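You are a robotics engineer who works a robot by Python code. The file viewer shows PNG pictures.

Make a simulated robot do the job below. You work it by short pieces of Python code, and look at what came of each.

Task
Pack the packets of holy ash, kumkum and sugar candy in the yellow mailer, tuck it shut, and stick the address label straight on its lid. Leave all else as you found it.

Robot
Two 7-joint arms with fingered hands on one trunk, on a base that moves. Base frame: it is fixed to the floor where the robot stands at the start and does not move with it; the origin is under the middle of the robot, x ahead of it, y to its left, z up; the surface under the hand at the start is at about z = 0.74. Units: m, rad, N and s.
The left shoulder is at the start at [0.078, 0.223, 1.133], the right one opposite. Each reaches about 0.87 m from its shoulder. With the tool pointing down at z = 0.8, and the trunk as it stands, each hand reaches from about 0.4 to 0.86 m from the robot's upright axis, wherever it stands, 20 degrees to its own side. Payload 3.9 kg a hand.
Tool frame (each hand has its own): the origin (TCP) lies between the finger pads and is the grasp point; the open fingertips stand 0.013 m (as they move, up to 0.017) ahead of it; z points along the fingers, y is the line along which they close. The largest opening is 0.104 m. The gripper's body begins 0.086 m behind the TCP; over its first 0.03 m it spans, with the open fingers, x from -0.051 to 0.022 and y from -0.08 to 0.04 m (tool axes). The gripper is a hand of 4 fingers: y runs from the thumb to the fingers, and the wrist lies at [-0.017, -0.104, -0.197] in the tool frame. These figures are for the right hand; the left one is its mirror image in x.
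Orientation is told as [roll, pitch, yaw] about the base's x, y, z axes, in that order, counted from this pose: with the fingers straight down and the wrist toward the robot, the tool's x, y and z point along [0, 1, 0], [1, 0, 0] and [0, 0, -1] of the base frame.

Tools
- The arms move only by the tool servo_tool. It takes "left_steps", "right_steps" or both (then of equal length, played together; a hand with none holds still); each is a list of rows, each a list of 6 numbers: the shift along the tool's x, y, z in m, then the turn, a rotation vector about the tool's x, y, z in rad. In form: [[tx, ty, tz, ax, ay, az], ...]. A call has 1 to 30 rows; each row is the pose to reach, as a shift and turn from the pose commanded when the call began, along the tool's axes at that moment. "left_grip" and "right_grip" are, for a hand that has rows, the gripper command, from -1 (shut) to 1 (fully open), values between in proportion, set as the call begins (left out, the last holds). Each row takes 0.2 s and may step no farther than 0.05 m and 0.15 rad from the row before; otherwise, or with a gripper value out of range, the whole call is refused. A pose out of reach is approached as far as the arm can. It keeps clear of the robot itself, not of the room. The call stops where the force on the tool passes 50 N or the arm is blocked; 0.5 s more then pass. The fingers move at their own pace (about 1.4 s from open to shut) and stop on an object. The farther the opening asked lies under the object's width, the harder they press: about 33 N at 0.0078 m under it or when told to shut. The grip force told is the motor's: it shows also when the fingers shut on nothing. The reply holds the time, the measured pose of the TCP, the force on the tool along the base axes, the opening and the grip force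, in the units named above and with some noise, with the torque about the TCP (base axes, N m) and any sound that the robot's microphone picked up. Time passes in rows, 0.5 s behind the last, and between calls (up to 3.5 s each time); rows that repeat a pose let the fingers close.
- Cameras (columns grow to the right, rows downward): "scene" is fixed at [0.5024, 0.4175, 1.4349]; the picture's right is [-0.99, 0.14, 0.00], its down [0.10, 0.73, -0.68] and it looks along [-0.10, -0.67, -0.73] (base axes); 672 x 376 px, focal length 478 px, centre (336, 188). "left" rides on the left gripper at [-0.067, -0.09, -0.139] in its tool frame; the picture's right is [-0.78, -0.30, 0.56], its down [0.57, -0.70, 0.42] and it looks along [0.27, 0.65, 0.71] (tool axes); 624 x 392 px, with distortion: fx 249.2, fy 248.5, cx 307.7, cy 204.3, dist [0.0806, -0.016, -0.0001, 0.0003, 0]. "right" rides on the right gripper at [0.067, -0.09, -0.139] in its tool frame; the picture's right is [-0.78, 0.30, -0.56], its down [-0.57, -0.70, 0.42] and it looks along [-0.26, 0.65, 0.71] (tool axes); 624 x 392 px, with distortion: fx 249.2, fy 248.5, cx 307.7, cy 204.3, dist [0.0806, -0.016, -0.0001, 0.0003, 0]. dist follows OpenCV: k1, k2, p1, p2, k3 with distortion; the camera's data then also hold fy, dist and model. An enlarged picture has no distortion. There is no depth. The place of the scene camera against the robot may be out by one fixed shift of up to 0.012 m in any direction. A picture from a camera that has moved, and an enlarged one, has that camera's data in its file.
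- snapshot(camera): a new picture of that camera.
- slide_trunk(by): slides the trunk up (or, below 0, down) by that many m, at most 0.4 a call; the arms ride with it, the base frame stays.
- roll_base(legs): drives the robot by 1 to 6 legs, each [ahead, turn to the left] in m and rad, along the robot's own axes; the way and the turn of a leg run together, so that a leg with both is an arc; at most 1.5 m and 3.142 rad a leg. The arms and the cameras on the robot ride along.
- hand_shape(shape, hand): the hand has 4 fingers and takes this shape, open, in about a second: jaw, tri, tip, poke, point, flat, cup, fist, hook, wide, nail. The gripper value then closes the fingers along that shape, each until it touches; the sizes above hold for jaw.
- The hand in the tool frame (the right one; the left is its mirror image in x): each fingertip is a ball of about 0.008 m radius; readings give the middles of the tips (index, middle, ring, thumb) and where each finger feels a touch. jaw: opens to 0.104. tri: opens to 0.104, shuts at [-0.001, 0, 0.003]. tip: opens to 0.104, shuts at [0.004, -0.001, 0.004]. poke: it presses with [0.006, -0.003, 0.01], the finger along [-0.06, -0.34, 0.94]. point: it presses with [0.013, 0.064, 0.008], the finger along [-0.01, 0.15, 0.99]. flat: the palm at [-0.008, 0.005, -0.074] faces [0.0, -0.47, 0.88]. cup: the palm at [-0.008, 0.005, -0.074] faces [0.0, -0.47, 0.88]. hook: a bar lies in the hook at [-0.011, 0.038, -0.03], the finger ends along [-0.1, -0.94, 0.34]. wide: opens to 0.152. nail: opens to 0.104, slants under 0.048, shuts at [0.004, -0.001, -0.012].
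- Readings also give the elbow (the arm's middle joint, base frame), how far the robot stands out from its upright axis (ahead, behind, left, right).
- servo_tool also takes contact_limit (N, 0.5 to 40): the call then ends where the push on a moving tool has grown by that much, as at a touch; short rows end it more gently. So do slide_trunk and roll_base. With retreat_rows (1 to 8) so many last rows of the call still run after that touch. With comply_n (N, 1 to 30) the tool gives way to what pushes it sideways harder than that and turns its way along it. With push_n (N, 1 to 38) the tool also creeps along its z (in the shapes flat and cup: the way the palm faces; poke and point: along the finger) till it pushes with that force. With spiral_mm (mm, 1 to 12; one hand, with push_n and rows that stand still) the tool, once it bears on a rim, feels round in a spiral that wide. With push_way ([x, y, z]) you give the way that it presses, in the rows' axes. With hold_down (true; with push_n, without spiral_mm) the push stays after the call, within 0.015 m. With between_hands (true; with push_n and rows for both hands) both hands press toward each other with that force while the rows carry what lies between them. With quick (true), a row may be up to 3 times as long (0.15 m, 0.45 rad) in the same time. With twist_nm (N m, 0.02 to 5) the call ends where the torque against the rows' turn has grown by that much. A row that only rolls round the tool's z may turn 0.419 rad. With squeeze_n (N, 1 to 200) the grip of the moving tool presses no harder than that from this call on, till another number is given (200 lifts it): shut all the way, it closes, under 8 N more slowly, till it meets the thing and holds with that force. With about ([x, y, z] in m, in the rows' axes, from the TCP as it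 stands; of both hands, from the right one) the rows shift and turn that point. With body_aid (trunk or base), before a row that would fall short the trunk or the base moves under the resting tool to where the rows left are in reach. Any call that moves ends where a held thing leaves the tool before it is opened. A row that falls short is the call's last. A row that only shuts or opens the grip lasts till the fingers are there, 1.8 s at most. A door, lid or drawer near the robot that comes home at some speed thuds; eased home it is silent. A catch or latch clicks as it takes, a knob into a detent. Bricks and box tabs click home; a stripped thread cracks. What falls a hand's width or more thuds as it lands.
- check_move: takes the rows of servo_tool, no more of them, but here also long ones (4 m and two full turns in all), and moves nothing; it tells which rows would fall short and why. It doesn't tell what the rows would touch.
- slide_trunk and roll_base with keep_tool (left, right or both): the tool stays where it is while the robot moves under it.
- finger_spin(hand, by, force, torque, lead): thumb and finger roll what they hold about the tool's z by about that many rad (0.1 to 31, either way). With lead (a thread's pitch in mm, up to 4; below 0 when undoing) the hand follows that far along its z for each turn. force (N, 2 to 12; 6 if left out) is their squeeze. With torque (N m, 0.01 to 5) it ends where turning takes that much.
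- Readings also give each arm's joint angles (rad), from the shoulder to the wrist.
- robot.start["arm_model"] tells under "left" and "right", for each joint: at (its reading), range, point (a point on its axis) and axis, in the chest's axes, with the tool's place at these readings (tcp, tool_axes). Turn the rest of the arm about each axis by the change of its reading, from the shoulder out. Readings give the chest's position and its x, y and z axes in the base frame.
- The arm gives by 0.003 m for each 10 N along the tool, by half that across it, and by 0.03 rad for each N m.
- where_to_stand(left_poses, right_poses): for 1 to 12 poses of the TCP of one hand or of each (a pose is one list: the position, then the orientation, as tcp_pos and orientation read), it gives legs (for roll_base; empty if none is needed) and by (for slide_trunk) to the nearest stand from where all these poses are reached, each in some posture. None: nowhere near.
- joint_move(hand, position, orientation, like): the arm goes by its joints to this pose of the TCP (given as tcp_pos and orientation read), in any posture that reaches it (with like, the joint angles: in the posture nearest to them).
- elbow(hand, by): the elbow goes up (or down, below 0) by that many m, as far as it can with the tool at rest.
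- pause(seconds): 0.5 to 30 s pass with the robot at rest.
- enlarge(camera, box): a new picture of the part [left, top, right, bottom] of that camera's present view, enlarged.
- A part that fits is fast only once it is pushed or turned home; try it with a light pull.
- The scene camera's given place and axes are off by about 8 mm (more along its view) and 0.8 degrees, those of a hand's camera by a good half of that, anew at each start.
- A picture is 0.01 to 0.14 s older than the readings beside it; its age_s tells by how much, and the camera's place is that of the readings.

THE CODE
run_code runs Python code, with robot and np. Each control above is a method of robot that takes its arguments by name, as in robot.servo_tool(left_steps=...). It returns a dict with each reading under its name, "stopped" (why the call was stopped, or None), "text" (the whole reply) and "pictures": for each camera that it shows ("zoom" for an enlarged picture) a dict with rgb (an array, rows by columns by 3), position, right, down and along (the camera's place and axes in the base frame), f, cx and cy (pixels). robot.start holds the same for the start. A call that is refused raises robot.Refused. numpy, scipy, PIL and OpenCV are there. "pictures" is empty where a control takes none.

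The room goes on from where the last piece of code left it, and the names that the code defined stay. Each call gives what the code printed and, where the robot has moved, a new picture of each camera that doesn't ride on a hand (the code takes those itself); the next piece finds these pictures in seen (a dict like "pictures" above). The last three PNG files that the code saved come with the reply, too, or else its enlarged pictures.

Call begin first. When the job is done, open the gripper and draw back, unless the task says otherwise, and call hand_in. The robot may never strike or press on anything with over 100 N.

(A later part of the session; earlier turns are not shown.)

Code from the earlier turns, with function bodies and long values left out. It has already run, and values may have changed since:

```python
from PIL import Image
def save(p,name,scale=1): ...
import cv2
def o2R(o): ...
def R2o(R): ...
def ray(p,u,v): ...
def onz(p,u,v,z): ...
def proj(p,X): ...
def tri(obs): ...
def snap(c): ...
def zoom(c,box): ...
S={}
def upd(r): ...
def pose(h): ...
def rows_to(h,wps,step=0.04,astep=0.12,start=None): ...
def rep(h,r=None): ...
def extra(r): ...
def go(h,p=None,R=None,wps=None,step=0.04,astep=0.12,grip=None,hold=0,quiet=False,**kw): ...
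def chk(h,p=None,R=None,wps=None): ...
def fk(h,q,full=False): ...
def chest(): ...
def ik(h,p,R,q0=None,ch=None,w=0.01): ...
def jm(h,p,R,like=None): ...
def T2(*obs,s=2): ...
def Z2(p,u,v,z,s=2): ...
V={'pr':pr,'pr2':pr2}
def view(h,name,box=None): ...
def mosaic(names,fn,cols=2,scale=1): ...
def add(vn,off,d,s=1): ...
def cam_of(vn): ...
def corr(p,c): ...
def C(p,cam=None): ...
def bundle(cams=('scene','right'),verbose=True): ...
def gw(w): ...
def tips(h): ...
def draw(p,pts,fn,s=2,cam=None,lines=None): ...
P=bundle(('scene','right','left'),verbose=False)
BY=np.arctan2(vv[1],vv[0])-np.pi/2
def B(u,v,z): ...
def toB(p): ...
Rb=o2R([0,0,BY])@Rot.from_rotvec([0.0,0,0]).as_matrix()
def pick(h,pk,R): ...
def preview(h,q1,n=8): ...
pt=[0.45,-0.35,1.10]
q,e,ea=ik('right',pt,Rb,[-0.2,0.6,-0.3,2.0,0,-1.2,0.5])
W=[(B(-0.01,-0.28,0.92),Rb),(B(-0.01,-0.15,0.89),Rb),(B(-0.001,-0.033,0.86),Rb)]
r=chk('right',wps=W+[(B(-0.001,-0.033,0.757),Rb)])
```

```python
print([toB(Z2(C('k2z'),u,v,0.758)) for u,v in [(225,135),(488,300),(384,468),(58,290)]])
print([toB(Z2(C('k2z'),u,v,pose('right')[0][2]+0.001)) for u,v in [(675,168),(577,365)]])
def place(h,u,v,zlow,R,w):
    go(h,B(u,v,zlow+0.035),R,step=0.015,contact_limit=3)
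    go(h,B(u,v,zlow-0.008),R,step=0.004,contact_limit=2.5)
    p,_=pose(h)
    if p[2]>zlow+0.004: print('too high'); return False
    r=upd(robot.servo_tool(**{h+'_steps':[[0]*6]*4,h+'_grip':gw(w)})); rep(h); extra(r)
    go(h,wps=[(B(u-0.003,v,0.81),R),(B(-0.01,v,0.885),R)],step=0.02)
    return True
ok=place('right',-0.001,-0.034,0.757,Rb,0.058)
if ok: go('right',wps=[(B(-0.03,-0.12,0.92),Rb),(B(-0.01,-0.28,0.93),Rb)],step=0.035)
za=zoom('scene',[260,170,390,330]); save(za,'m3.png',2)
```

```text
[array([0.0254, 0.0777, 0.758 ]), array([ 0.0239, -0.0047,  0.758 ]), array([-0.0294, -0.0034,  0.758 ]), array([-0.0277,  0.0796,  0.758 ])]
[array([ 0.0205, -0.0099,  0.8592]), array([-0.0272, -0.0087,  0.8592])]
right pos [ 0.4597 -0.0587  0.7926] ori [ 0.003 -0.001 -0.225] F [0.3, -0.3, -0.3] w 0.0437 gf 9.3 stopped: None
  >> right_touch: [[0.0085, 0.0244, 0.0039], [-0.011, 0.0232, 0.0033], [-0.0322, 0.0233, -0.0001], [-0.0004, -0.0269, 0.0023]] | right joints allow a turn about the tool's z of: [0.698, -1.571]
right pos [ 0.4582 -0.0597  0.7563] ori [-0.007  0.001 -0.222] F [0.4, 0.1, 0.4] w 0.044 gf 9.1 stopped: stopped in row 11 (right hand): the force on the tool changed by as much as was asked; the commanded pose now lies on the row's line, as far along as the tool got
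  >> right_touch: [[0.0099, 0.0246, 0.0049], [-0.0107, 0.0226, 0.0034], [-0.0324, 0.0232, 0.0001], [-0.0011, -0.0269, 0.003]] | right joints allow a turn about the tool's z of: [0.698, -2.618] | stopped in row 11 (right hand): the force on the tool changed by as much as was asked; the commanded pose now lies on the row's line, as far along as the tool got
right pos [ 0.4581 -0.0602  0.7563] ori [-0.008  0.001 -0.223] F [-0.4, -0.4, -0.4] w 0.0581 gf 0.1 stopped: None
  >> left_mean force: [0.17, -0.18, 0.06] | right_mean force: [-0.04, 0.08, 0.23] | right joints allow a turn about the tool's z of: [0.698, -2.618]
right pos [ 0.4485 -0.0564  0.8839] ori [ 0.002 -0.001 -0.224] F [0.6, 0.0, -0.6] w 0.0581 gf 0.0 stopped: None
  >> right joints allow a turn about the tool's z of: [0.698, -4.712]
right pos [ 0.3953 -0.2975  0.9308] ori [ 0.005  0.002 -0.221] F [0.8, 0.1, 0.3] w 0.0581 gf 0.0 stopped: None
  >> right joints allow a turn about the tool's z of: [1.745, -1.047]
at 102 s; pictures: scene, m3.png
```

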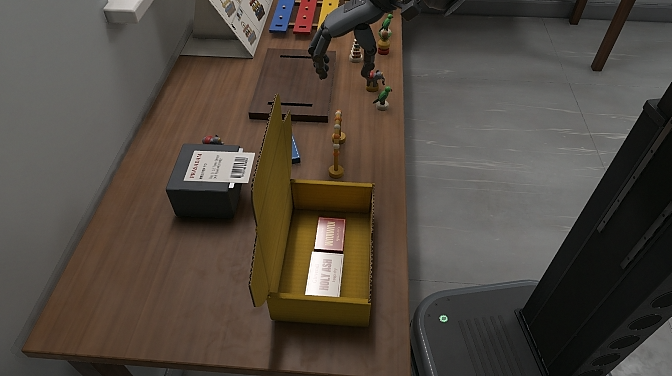

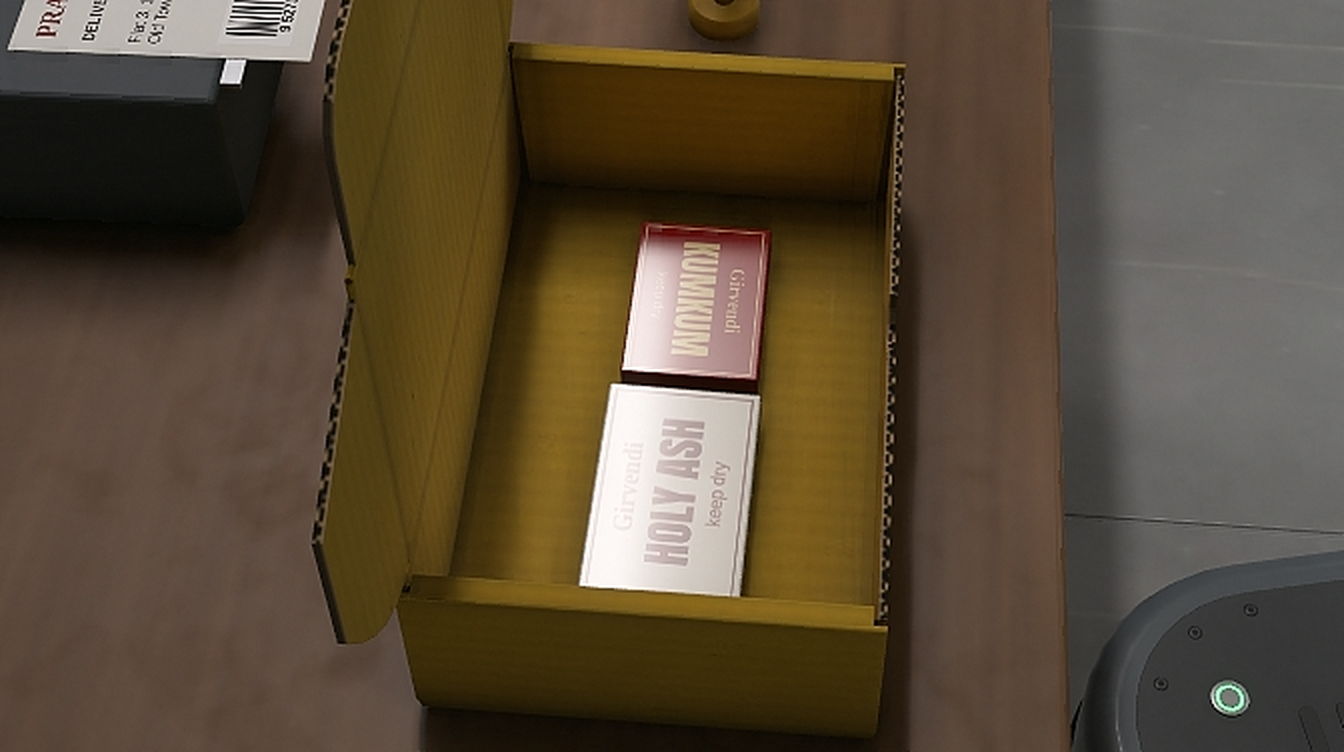

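```python
cs=np.mean([P[k] for k in('sFL','sFR','sNR','sNL')],0)
d=P['sFL']-P['sNL']+P['sFR']-P['sNR']; ys=np.arctan2(d[1],d[0]); print(cs,ys,np.linalg.norm(d)/2)
Rs=o2R([0,-0.01,ys]); pk=cs+Rs@[0.009,0,0]
W=[([0.50,-0.33,0.92],Rs),([pk[0],pk[1],0.83],Rs)]
r=chk('right',wps=W+[([pk[0],pk[1],0.753],Rs)])
if 'every row' in r['text']:
    go('right',wps=W,grip=gw(0.07),step=0.025)
    view('right','s0',[100,150,450,392]); draw(V['s0z'],list(tips('right'))+list(P.values()),'m2.png')
    z=zoom('scene',[230,30,430,190]); draw(z,list(tips('right')),'m1.png')
```

```text
[ 0.5198 -0.3114  0.7538] 0.11620974723644595 0.05335275256476155
every row is in reach
right fingertips at the last pose, as now bent (base frame): [[0.553, -0.29, 0.749], [0.555, -0.31, 0.749], [0.558, -0.332, 0.753], [0.48, -0.309, 0.749]]
right pos [ 0.5181 -0.3045  0.8291] ori [-0.005 -0.009  0.117] F [-0.2, 0.3, -0.8] w 0.0694 gf 0.2 stopped: None
  >> right joints allow a turn about the tool's z of: [2.967, -0.524]
at 105 s; pictures: scene, m2.png, m1.png
```

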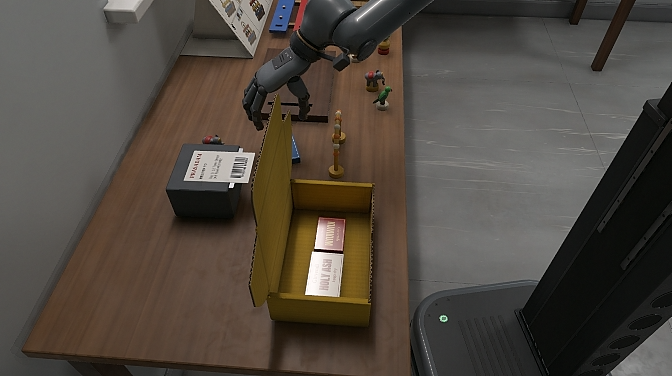

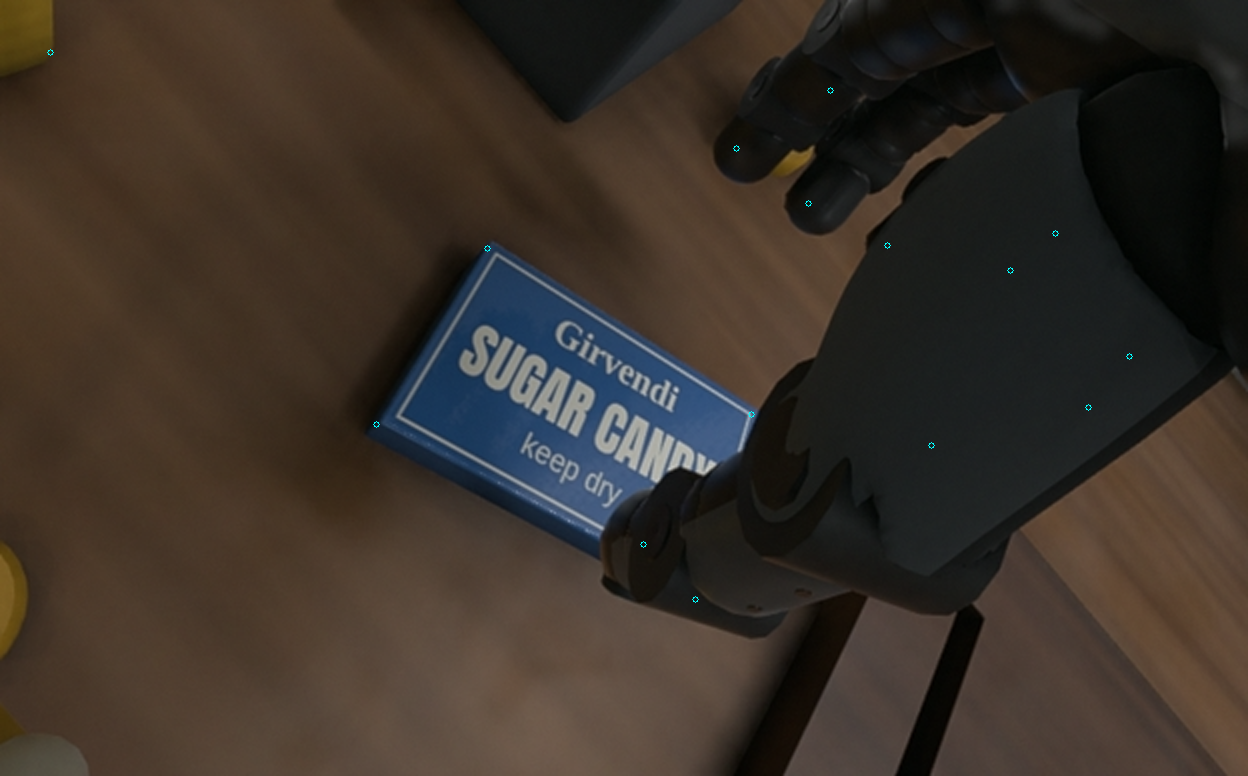

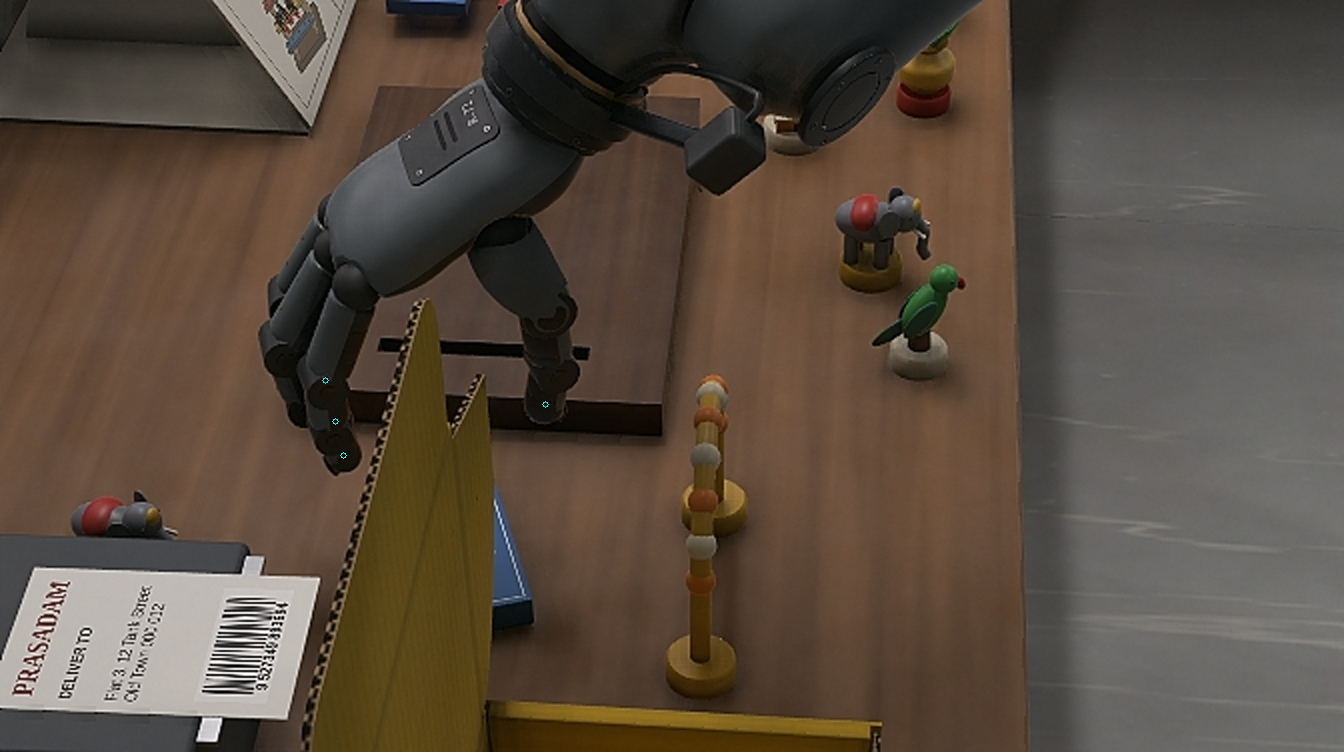

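```python
pk=cs+Rs@[0.009,0.001,0]
pick('right',pk,Rs)
view('right','s1',[150,170,450,392]); draw(V['s1z'],list(tips('right')),'m2.png')
```

```text
right pos [ 0.5211 -0.302   0.7766] ori [-0.003 -0.011  0.117] F [0.9, 0.4, -0.4] w 0.0694 gf 0.0 stopped: None
  >> right joints allow a turn about the tool's z of: [2.443, -0.349]
right pos [ 0.519  -0.3021  0.751 ] ori [-0.003 -0.009  0.117] F [0.0, -0.6, 0.3] w 0.0696 gf 0.0 stopped: stopped in row 8 (right hand): the force on the tool changed by as much as was asked; the commanded pose now lies on the row's line, as far along as the tool got
  >> right_touch: [-, -, -, [0.0037, -0.0497, 0.0117]] | right joints allow a turn about the tool's z of: [2.269, -0.349] | stopped in row 8 (right hand): the force on the tool changed by as much as was asked; the commanded pose now lies on the row's line, as far along as the tool got
right pos [ 0.5189 -0.3019  0.7511] ori [ 0.004 -0.01   0.116] F [-0.8, -0.4, 0.1] w 0.0695 gf 0.0 stopped: None
  >> right_touch: [-, -, -, [0.0035, -0.0504, 0.0119]] | right joints allow a turn about the tool's z of: [2.269, -0.349]
right pos [ 0.5181 -0.3015  0.7528] ori [ 0.005 -0.01   0.116] F [-0.6, -0.5, 1.6] w 0.0495 gf 9.3 stopped: None
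  >> left_mean force: [0.01, 0.01, -0.06] | right_mean force: [-0.18, 0.0, 0.9] | right_touch: [[0.0099, 0.0262, 0.0045], [-0.0114, 0.0263, 0.0041], [-0.0319, 0.0251, -0.0002], [0.0007, -0.0298, 0.0035]] | right joints allow a turn about the tool's z of: [2.269, -0.349]
right pos [ 0.5187 -0.3001  0.7888] ori [ 0.005 -0.012  0.116] F [-0.1, 1.0, -0.3] w 0.0495 gf 9.5 stopped: None
  >> right_touch: [[0.0099, 0.0254, 0.0037], [-0.0114, 0.0262, 0.0038], [-0.031, 0.0257, 0.0008], [0.0001, -0.0295, 0.0029]] | right joints allow a turn about the tool's z of: [2.618, -0.349]
at 114 s; pictures: scene, m2.png
```

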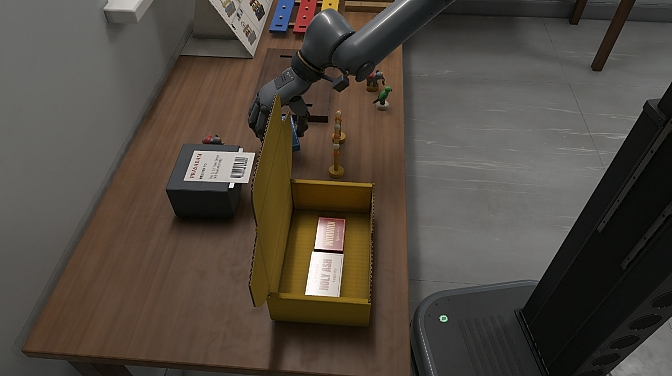

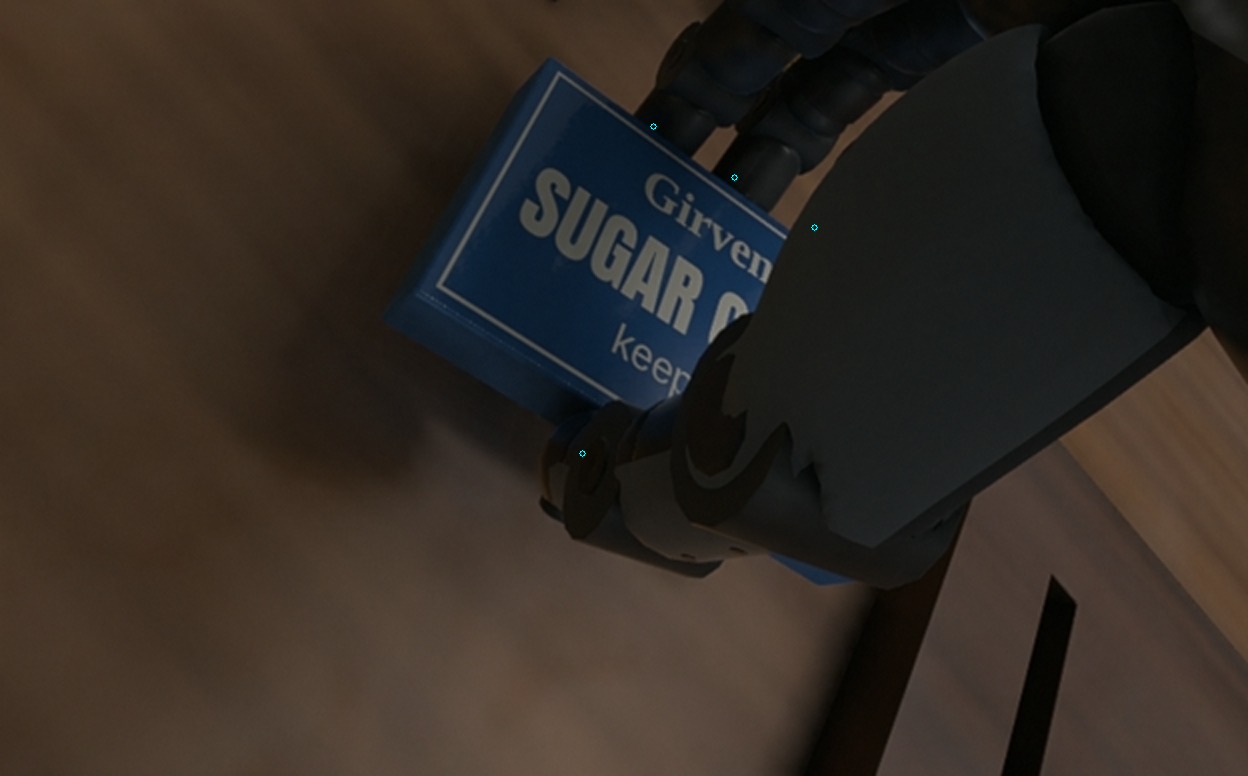

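```python
W=[([0.515,-0.31,0.84],Rs),([0.49,-0.33,0.895],Rs),(B(-0.015,-0.28,0.90),Rb)]
W2=[(B(-0.015,-0.15,0.89),Rb),(B(-0.001,0.009,0.86),Rb)]
r=chk('right',wps=W+W2+[(B(-0.001,0.009,0.77),Rb)])
if 'every row' in r['text']:
    go('right',wps=W,step=0.025); r=go('right',wps=W2,step=0.025)
    if np.linalg.norm(pose('right')[0]-W2[-1][0])<0.005:
        ok=place('right',-0.001,0.009,0.771,Rb,0.063)
za=zoom('scene',[260,170,390,330]); save(za,'m3.png',2)
view('right','s2',[100,150,450,392]); save(V['s2z'],'m2.png',2)
```

```text
every row is in reach
right fingertips at the last pose, as now bent (base frame): [[0.501, -0.016, 0.766], [0.497, -0.037, 0.766], [0.492, -0.057, 0.77], [0.434, -0.011, 0.767]]
right pos [ 0.3891 -0.2977  0.8994] ori [ 0.005  0.004 -0.228] F [0.1, -0.6, -1.6] w 0.0491 gf 8.5 stopped: None
  >> right_touch: [[0.0104, 0.0263, 0.0041], [-0.0103, 0.0263, 0.0046], [-0.032, 0.0265, 0.0], [0.0002, -0.0297, 0.0034]] | right joints allow a turn about the tool's z of: [1.92, -1.047]
right pos [ 0.4689 -0.0159  0.8601] ori [-0.006  0.002 -0.226] F [0.8, 0.1, -1.2] w 0.0492 gf 9.0 stopped: None
  >> right_touch: [[0.0098, 0.0265, 0.0041], [-0.0113, 0.0255, 0.0046], [-0.0318, 0.0249, 0.0006], [-0.0002, -0.0292, 0.0033]] | right joints allow a turn about the tool's z of: [0.698, -4.538]
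right pos [ 0.4665 -0.0187  0.8035] ori [ 0.001  0.002 -0.219] F [0.4, 0.2, -1.3] w 0.0492 gf 8.9 stopped: None
  >> right_touch: [[0.0093, 0.0258, 0.0043], [-0.0107, 0.0254, 0.0037], [-0.0323, 0.0256, -0.0007], [-0.0003, -0.0296, 0.003]] | right joints allow a turn about the tool's z of: [0.698, -1.571]
right pos [ 0.4654 -0.0183  0.7694] ori [ 0.003 -0.004 -0.224] F [0.0, 1.1, 0.9] w 0.0495 gf 9.3 stopped: stopped in row 11 (right hand): the force on the tool changed by as much as was asked; the commanded pose now lies on the row's line, as far along as the tool got
  >> right_touch: [[0.01, 0.0259, 0.0038], [-0.0112, 0.0262, 0.0022], [-0.033, 0.0247, 0.0001], [-0.0009, -0.029, 0.0031]] | right joints allow a turn about the tool's z of: [0.524, -2.618] | stopped in row 11 (right hand): the force on the tool changed by as much as was asked; the commanded pose now lies on the row's line, as far along as the tool got
right pos [ 0.4654 -0.0183  0.7693] ori [ 0.003 -0.002 -0.224] F [0.4, -0.3, 0.1] w 0.0624 gf 0.0 stopped: None
  >> left_mean force: [0.13, -0.1, 0.02] | right_mean force: [-0.09, 0.02, 0.35] | right joints allow a turn about the tool's z of: [0.524, -2.618]
right pos [ 0.4582 -0.0135  0.8857] ori [-0.005 -0.003 -0.223] F [-0.3, 0.1, -0.4] w 0.0624 gf 0.1 stopped: None
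  >> right joints allow a turn about the tool's z of: [0.698, -4.712]
at 130 s; pictures: scene, m3.png, m2.png
```

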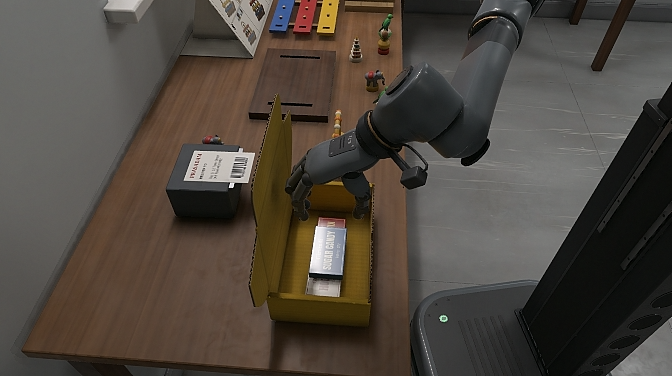

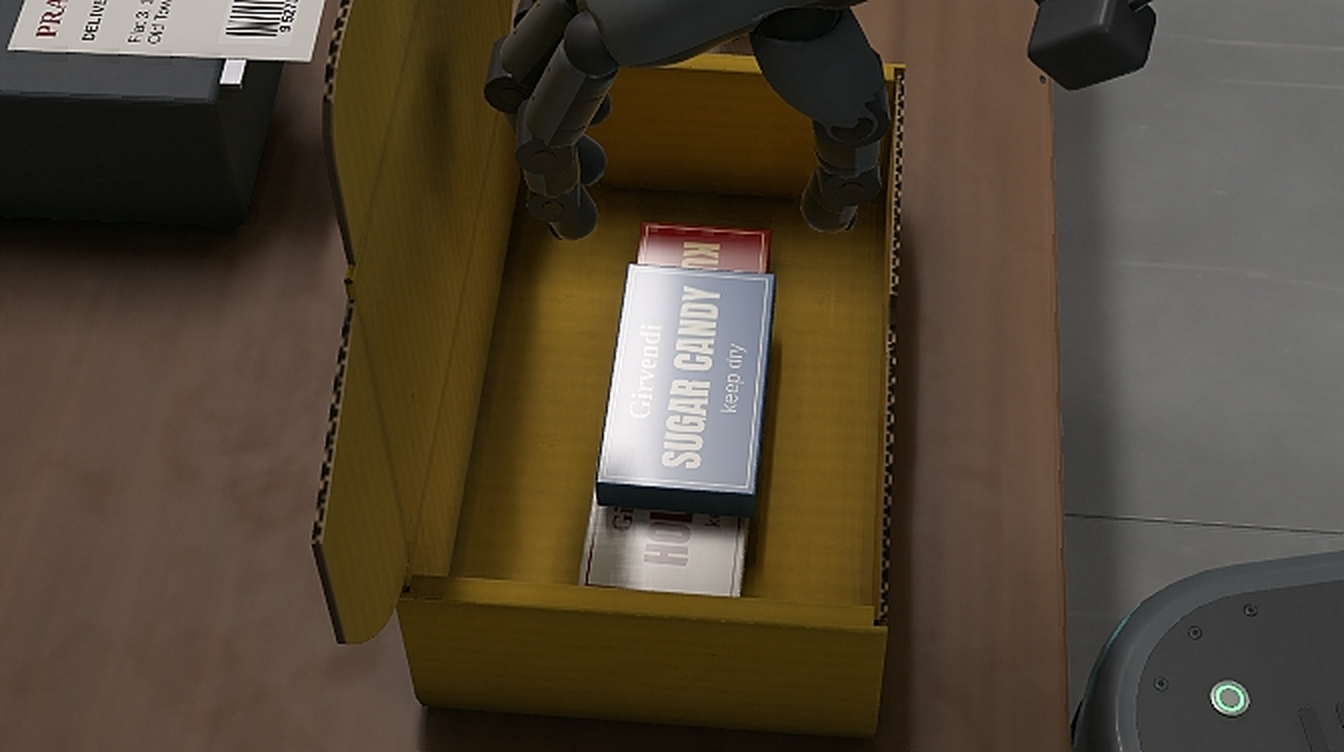

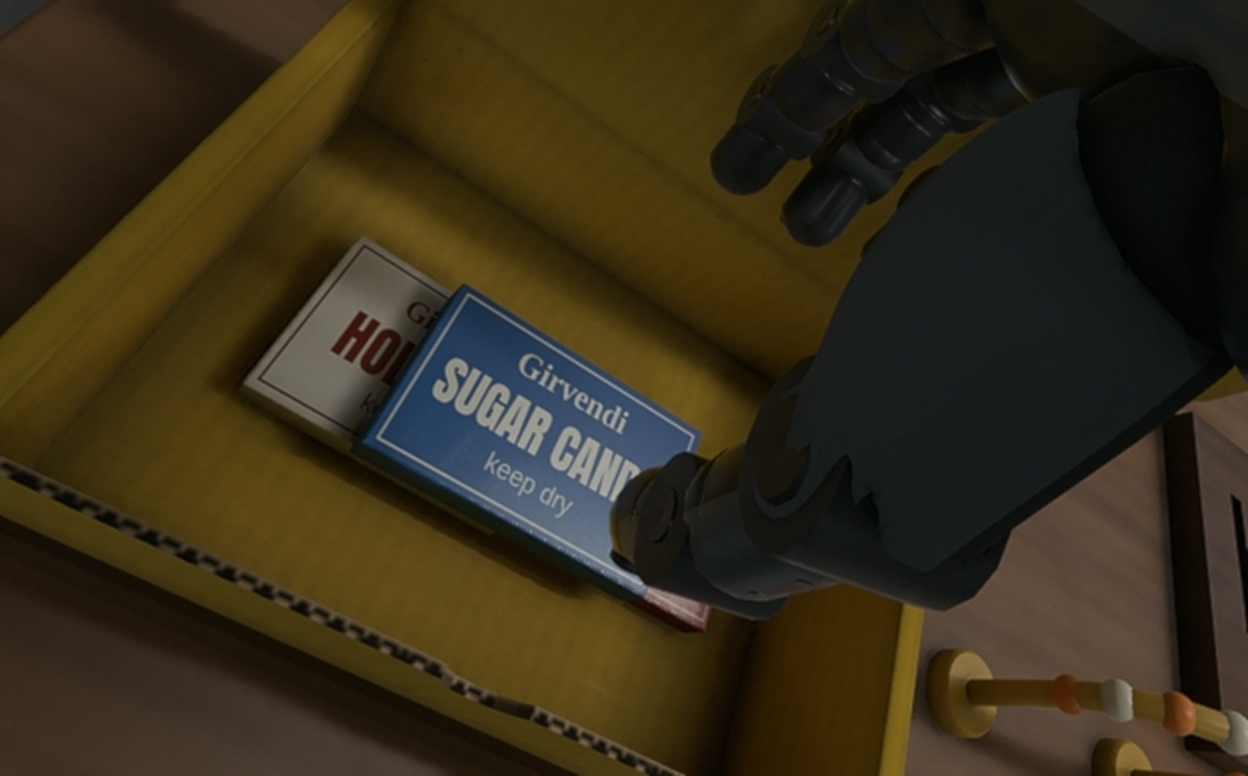

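```python
go('right',wps=[(B(-0.04,-0.12,0.93),Rb),(B(-0.05,-0.26,1.0),o2R([0,0,0.2]))],step=0.035)
view('right','d0')
def rect(p,o,ex,ey,w,h,res=0.0005,cam=None,grid=None,org=(0,0)):
    xs=np.arange(int(w/res))*res; ys=np.arange(int(h/res))*res
    X=o+xs[None,:,None]*np.array(ex)+ys[:,None,None]*np.array(ey)
    uv=proj(C(p,cam),X.reshape(-1,3)).reshape(len(ys),len(xs),2).astype(np.float32)
    im=cv2.remap(np.ascontiguousarray(p['rgb']),uv[...,0],uv[...,1],cv2.INTER_CUBIC)
    im=np.clip(255*(im/255.)**0.7,0,255).astype(np.uint8)
    if grid:
        g=im.copy()
        for x in np.arange(0,w,grid): cv2.line(g,(int(round(x/res)),0),(int(round(x/res)),len(ys)),(0,255,255),1)
        for y in np.arange(0,h,grid): cv2.line(g,(0,int(round(y/res))),(len(xs),int(round(y/res))),(0,255,255),1)
        im=cv2.addWeighted(im,0.75,g,0.25,0)
    return im
U=np.array([np.cos(BY),np.sin(BY),0]);Vv=np.array([-np.sin(BY),np.cos(BY),0]);Zz=np.array([0,0,1.])
ims=[rect(V[n],B(0.0725,0.2,1.04),-Vv,-Zz,0.4,0.3,res=0.000625,grid=0.02) for n in('a2z','a1','b0','d0')]
Image.fromarray(np.vstack([np.hstack(ims[:2]),np.hstack(ims[2:])])).save('m1.png')
```

```text
right pos [ 0.36   -0.27    0.9979] ori [0.004 0.002 0.198] F [-0.2, 0.7, -0.2] w 0.0624 gf 0.2 stopped: None
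  >> right joints allow a turn about the tool's z of: [1.745, -0.524]
at 133 s; pictures: scene, m1.png
```

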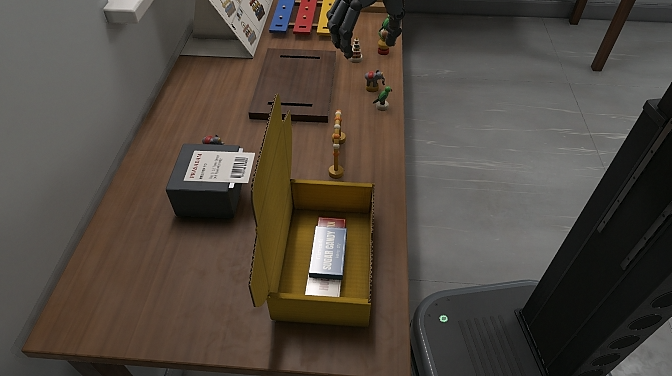

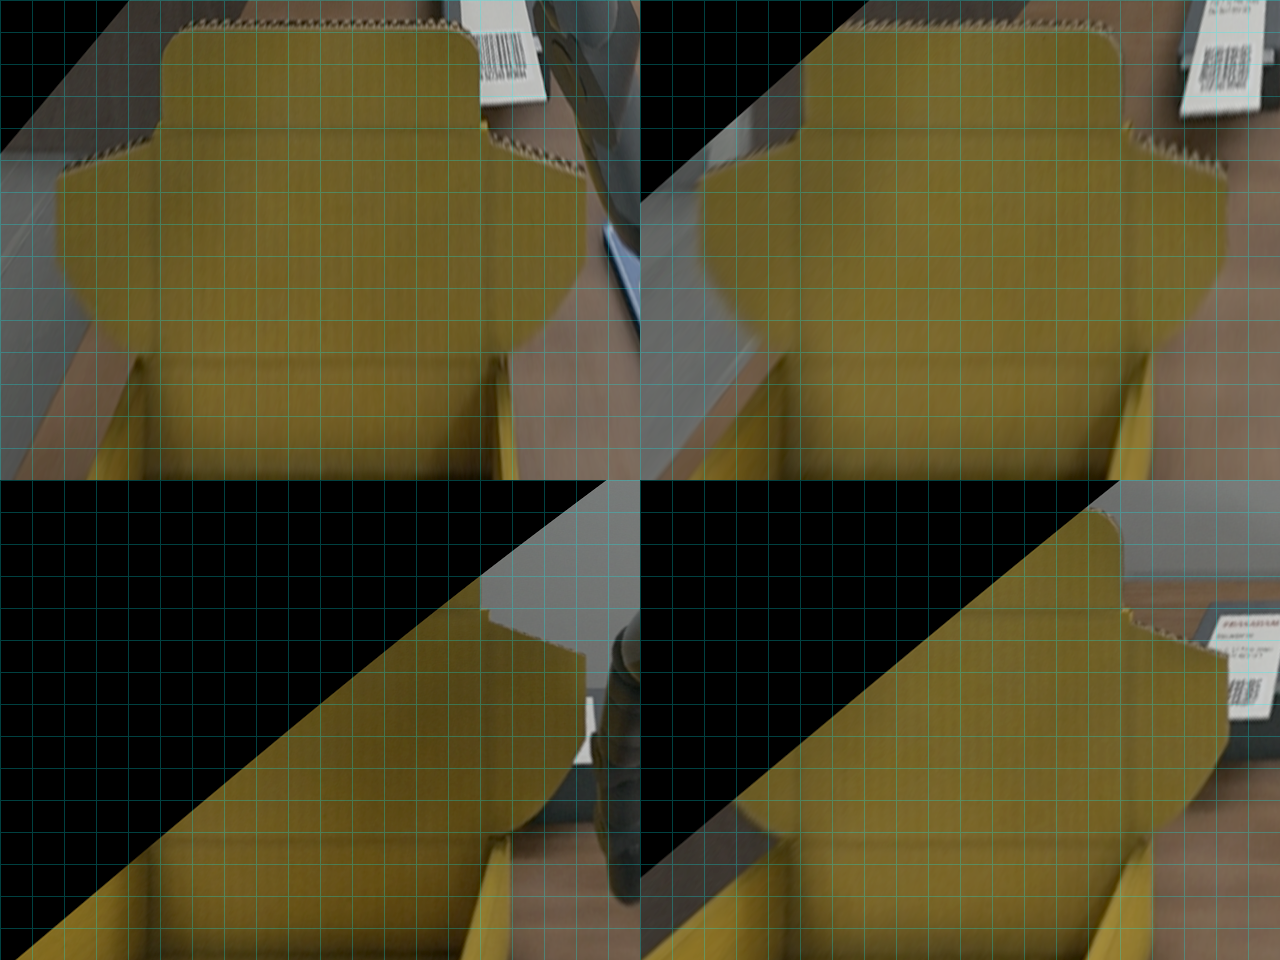

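```python
MB=dict(hu=0.0735,hz=0.8135,L=0.1455,T=0.063,hw=0.1045,tw=0.0995)
def lidaxes(th):
    th=np.radians(th); s=-np.cos(th)*U+np.sin(th)*Zz; n=-np.sin(th)*U-np.cos(th)*Zz
    return B(MB['hu'],0,MB['hz']),s,n
def LP(th,s_,v_,n_=0):
    o,s,n=lidaxes(th); return o+s*s_+Vv*v_+n*n_
def DP(th,side,phi,s_,w,off=0):  # off: out of the outer face
    ph=np.radians(phi); return LP(th,s_,side*(MB['hw']+w*np.cos(ph)+off*np.sin(ph)),w*np.sin(ph)-off*np.cos(ph))
def TP(th,psi,t,v_,off=0):
    ps_=np.radians(psi); return LP(th,MB['L']+t*np.cos(ps_)+off*np.sin(ps_),v_,t*np.sin(ps_)-off*np.cos(ps_))
DO=[(0.139,0),(0.115,0.061),(0.062,0.061),(0.04,0.049),(0.02,0.033),(0.004,0.012),(0.003,0)]
def model(th,pl_,pr_,psi):
    L=MB['L'];hw=MB['hw'];tw=MB['tw'];T=MB['T']
    ls=[[LP(th,0,hw),LP(th,L,hw),LP(th,L,-hw),LP(th,0,-hw),LP(th,0,hw)]]
    ls.append([DP(th,1,pl_,s,w) for s,w in DO]); ls.append([DP(th,-1,pr_,s,w) for s,w in DO])
    ls.append([TP(th,psi,t,v) for t,v in[(0,tw),(T-.02,tw),(T-.006,tw-.006),(T,tw-.02),(T,-tw+.02),(T-.006,-tw+.006),(T-.02,-tw),(0,-tw)]])
    ls.append([B(u,v,0.8125) for u,v in[(-.0745,.1165),(-.0745,-.1165),(.0745,-.1165),(.0745,.1165),(-.0745,.1165)]])
    return ls
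SB=[200,60,440,340]
def look(fn,m=None,pts=None,box=None):
    z=zoom('scene',box or SB); draw(z,pts,fn,lines=model(*m) if m else None); return z
r=upd(robot.slide_trunk(by=0.10)); rep('right')
W=[(B(0.0,-0.15,1.08),Rb),(B(0.033,0.0,1.06),Rb),(B(0.033,0.0,1.012),Rb)]
r=chk('right',wps=W+[(B(-0.03,0.0,1.0),Rb)])
if 'every row' in r['text']:
    go('right',wps=W[:2],grip=1,step=0.03); go('right',wps=W[2:],step=0.015,contact_limit=3)
z=look('m1.png',(90,0,0,0),tips('right'))
print(toB(tips('right')),S['right_joint angles'])
```

```text
right pos [ 0.3599 -0.2701  1.0962] ori [0.003 0.003 0.195] F [0.3, 0.1, 0.1] w 0.0624 gf 0.1 stopped: None
every row is in reach
right fingertips at the last pose, as now bent (base frame): [[0.477, -0.018, 0.997], [0.472, -0.039, 0.997], [0.467, -0.06, 1.001], [0.397, -0.01, 0.998]]
right pos [ 0.4965 -0.0351  1.0602] ori [ 0.    -0.001 -0.219] F [-0.1, -0.8, -0.9] w 0.0954 gf 0.1 stopped: None
  >> right joints allow a turn about the tool's z of: [0.873, -4.538]
right pos [ 0.4977 -0.0313  1.0118] ori [ 0.003  0.    -0.227] F [-0.3, -0.2, 0.6] w 0.0954 gf 0.0 stopped: None
  >> right joints allow a turn about the tool's z of: [1.047, -4.538]
[[ 0.0887  0.0147  1.0086]
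 [ 0.0913 -0.0087  1.0079]
 [ 0.0911 -0.0325  1.012 ]
 [-0.0285  0.0026  1.0109]] [0.288, 0.346, -0.993, 1.723, -0.202, -1.405, 1.344]
at 140 s; pictures: scene, m1.png
```

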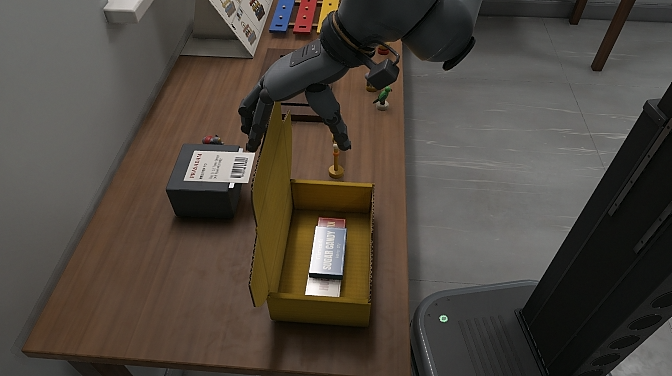

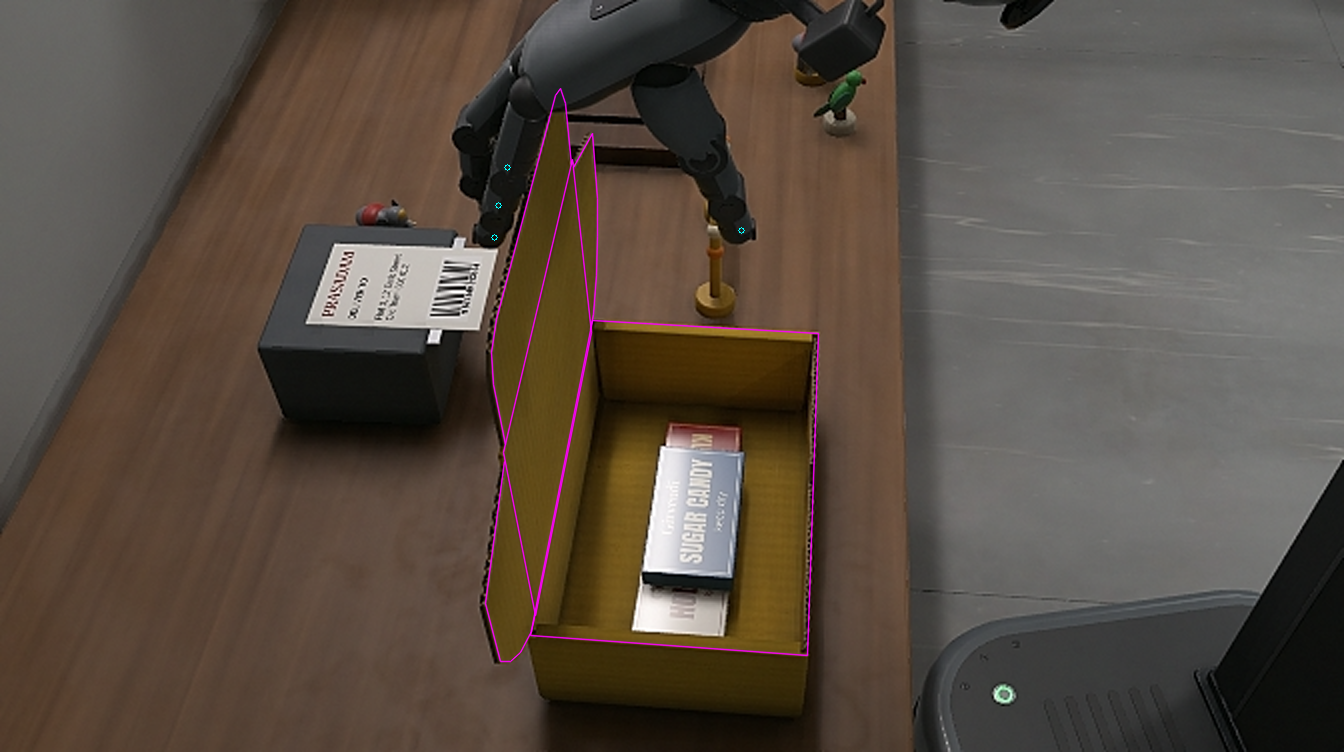

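```python
go('right',B(-0.025,0,1.004),Rb,step=0.008,hold=4)
z=look('m1.png',(76,0,0,0),tips('right'))
go('right',B(0.033,0,1.012),Rb,step=0.008,hold=3)
z=look('m2.png',(90,0,0,0),tips('right'))
```

```text
right pos [ 0.444  -0.0215  1.0064] ori [ 0.003 -0.002 -0.229] F [1.2, 0.3, 1.4] w 0.0962 gf 0.0 stopped: None
  >> left_mean force: [-0.03, 0.14, 0.06] | right_mean force: [0.85, 0.04, 0.65] | right_touch: [[0.0112, 0.045, -0.0113], -, -, -] | right joints allow a turn about the tool's z of: [0.873, -4.887]
right pos [ 0.4984 -0.033   1.011 ] ori [-0.006  0.004 -0.219] F [0.0, -0.2, 0.0] w 0.0951 gf 0.1 stopped: None
  >> left_mean force: [-0.19, 0.15, 0.0] | right_mean force: [0.29, -0.01, -0.15] | right joints allow a turn about the tool's z of: [1.047, -4.363]
at 148 s; pictures: scene, m1.png, m2.png
```

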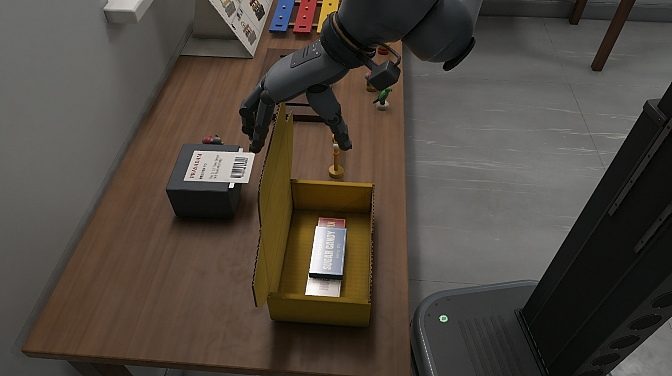

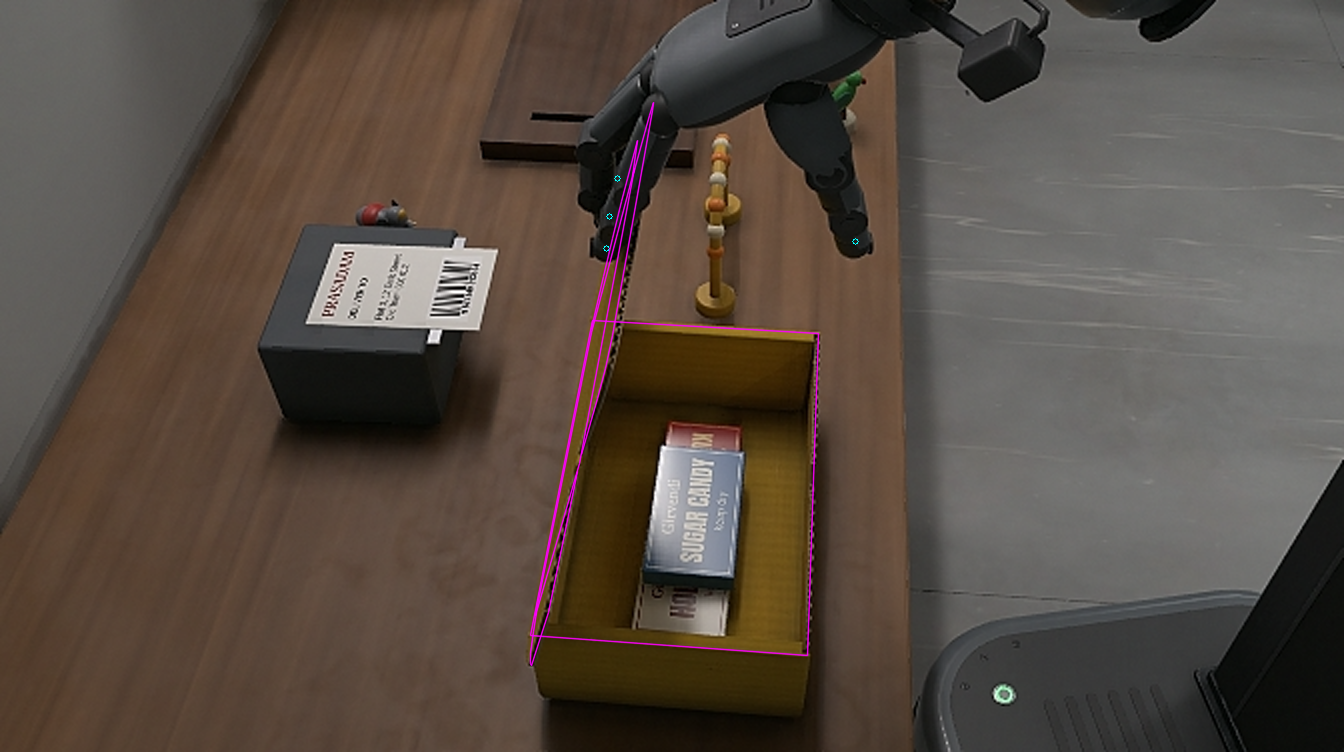

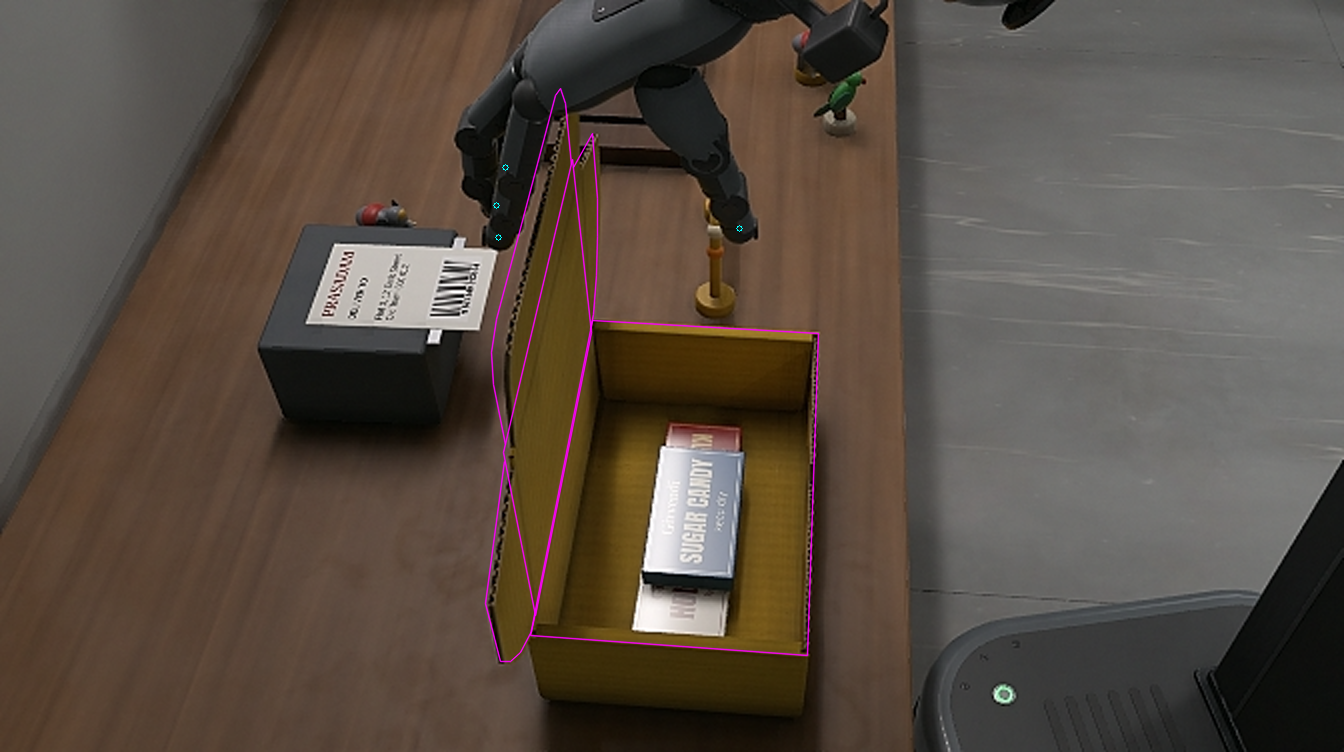

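```python
go('right',wps=[(B(0.03,0.0,1.065),Rb),(B(-0.02,-0.28,1.07),Rb)],step=0.035)
def RB(roll,pitch,yaw=0): return o2R([roll,pitch,BY+yaw])
IDX={'left':np.array([-0.012,0.059,0.003]),'right':np.array([0.012,0.059,0.003])}
def at(tip,R,off): return (np.array(tip)-R@off,R)
RL=RB(-0.5,0,0)
pre=at(DP(90,1,0,0.10,0.13,0.03),RL,IDX['left'])
print(pre[0],S['left_tcp_pos'],S['left_joint angles'],S['chest position'])
pl0=pre[0]+[0,0.05,0.10]
for q0 in ([0,0.6,0.2,1.9,0,-1.0,0],[0.2,0.5,0.0,1.6,0.5,-1.0,0],S['left_joint angles']):
    q,e,ea=ik('left',pl0,RL,q0); print(q,e,ea,fk('left',q,True)[2][3]+chest()[0])
r=chk('left',wps=[([0.45,0.45,1.15],RB(-0.3,0,0.3)),(pl0,RL),pre,at(DP(90,1,0,0.10,0.045,0.02),RL,IDX['left']),at(DP(90,1,60,0.10,0.045,0.011),RL,IDX['left']),at(DP(90,1,130,0.10,0.045,0.011),RL,IDX['left']),at(DP(45,1,92,0.10,0.035,0.011),RL,IDX['left'])])
```

```text
right pos [ 0.385 -0.296  1.07 ] ori [-0.001  0.001 -0.226] F [-0.5, 0.1, -0.7] w 0.0956 gf 0.0 stopped: None
  >> right joints allow a turn about the tool's z of: [1.571, -0.873]
[0.5643 0.2042 0.9104] [0.2999, 0.5494, 1.2815] [-0.656, 0.752, 0.799, 2.47, 0.672, -1.63, 0.841] [-0.0015, 0.0007, 1.4639]
[ 0.1656  0.2227  0.1534  1.5204  0.8363 -1.2261 -0.2352] 3.288893277063348e-06 4.149397173019784e-05 [0.1484 0.2895 1.1917]
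[ 0.1399  0.3545  0.0278  1.5324  0.9452 -1.1325 -0.1558] 1.3283868496669149e-06 2.2221972119501124e-05 [0.141  0.3229 1.2   ]
[ 0.1446  0.3215  0.0585  1.5296  0.9186 -1.1565 -0.1747] 1.0175437705152733e-05 5.0627810425958494e-05 [0.1424 0.3147 1.1974]
every row is in reach
left fingertips at the last pose, as now bent (base frame): [[0.47, 0.09, 0.86], [0.475, 0.109, 0.848], [0.48, 0.131, 0.84], [0.356, 0.127, 0.856]]
at 154 s; pictures: scene
```

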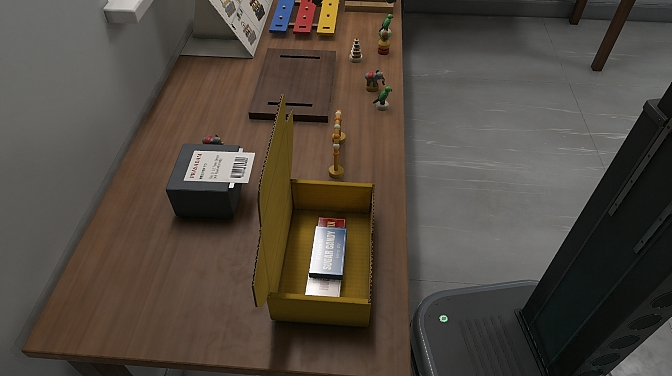

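```python
go('left',wps=[([0.45,0.45,1.15],RB(-0.3,0,0.3)),(pl0,RL),pre],step=0.04)
print(S['left_joint angles'])
view('left','L0'); draw(V['L0'],tips('left'),'m2.png',lines=model(89,0,0,4))
go('left',wps=[at(DP(89,1,0,0.10,0.045,0.026),RL,IDX['left'])],step=0.015,contact_limit=3)
z=look('m1.png',(89,0,0,4),tips('left'))
view('left','L1'); draw(V['L1'],tips('left'),'m3.png',lines=model(89,0,0,4))
```

```text
left pos [0.5646 0.2017 0.9101] ori [-0.504  0.    -0.226] F [0.6, 0.1, 0.1] w 0.1037 gf 0.0 stopped: None
  >> left joints allow a turn about the tool's z of: [0.698, -2.094]
[0.206, 0.405, -0.276, 1.251, 1.086, -0.778, -0.202]
left pos [0.5392 0.1232 0.9107] ori [-0.502  0.001 -0.225] F [-0.1, 0.1, 0.4] w 0.1037 gf 0.1 stopped: None
  >> left joints allow a turn about the tool's z of: [1.047, -1.222]
at 167 s; pictures: scene, m2.png, m1.png, m3.png
```

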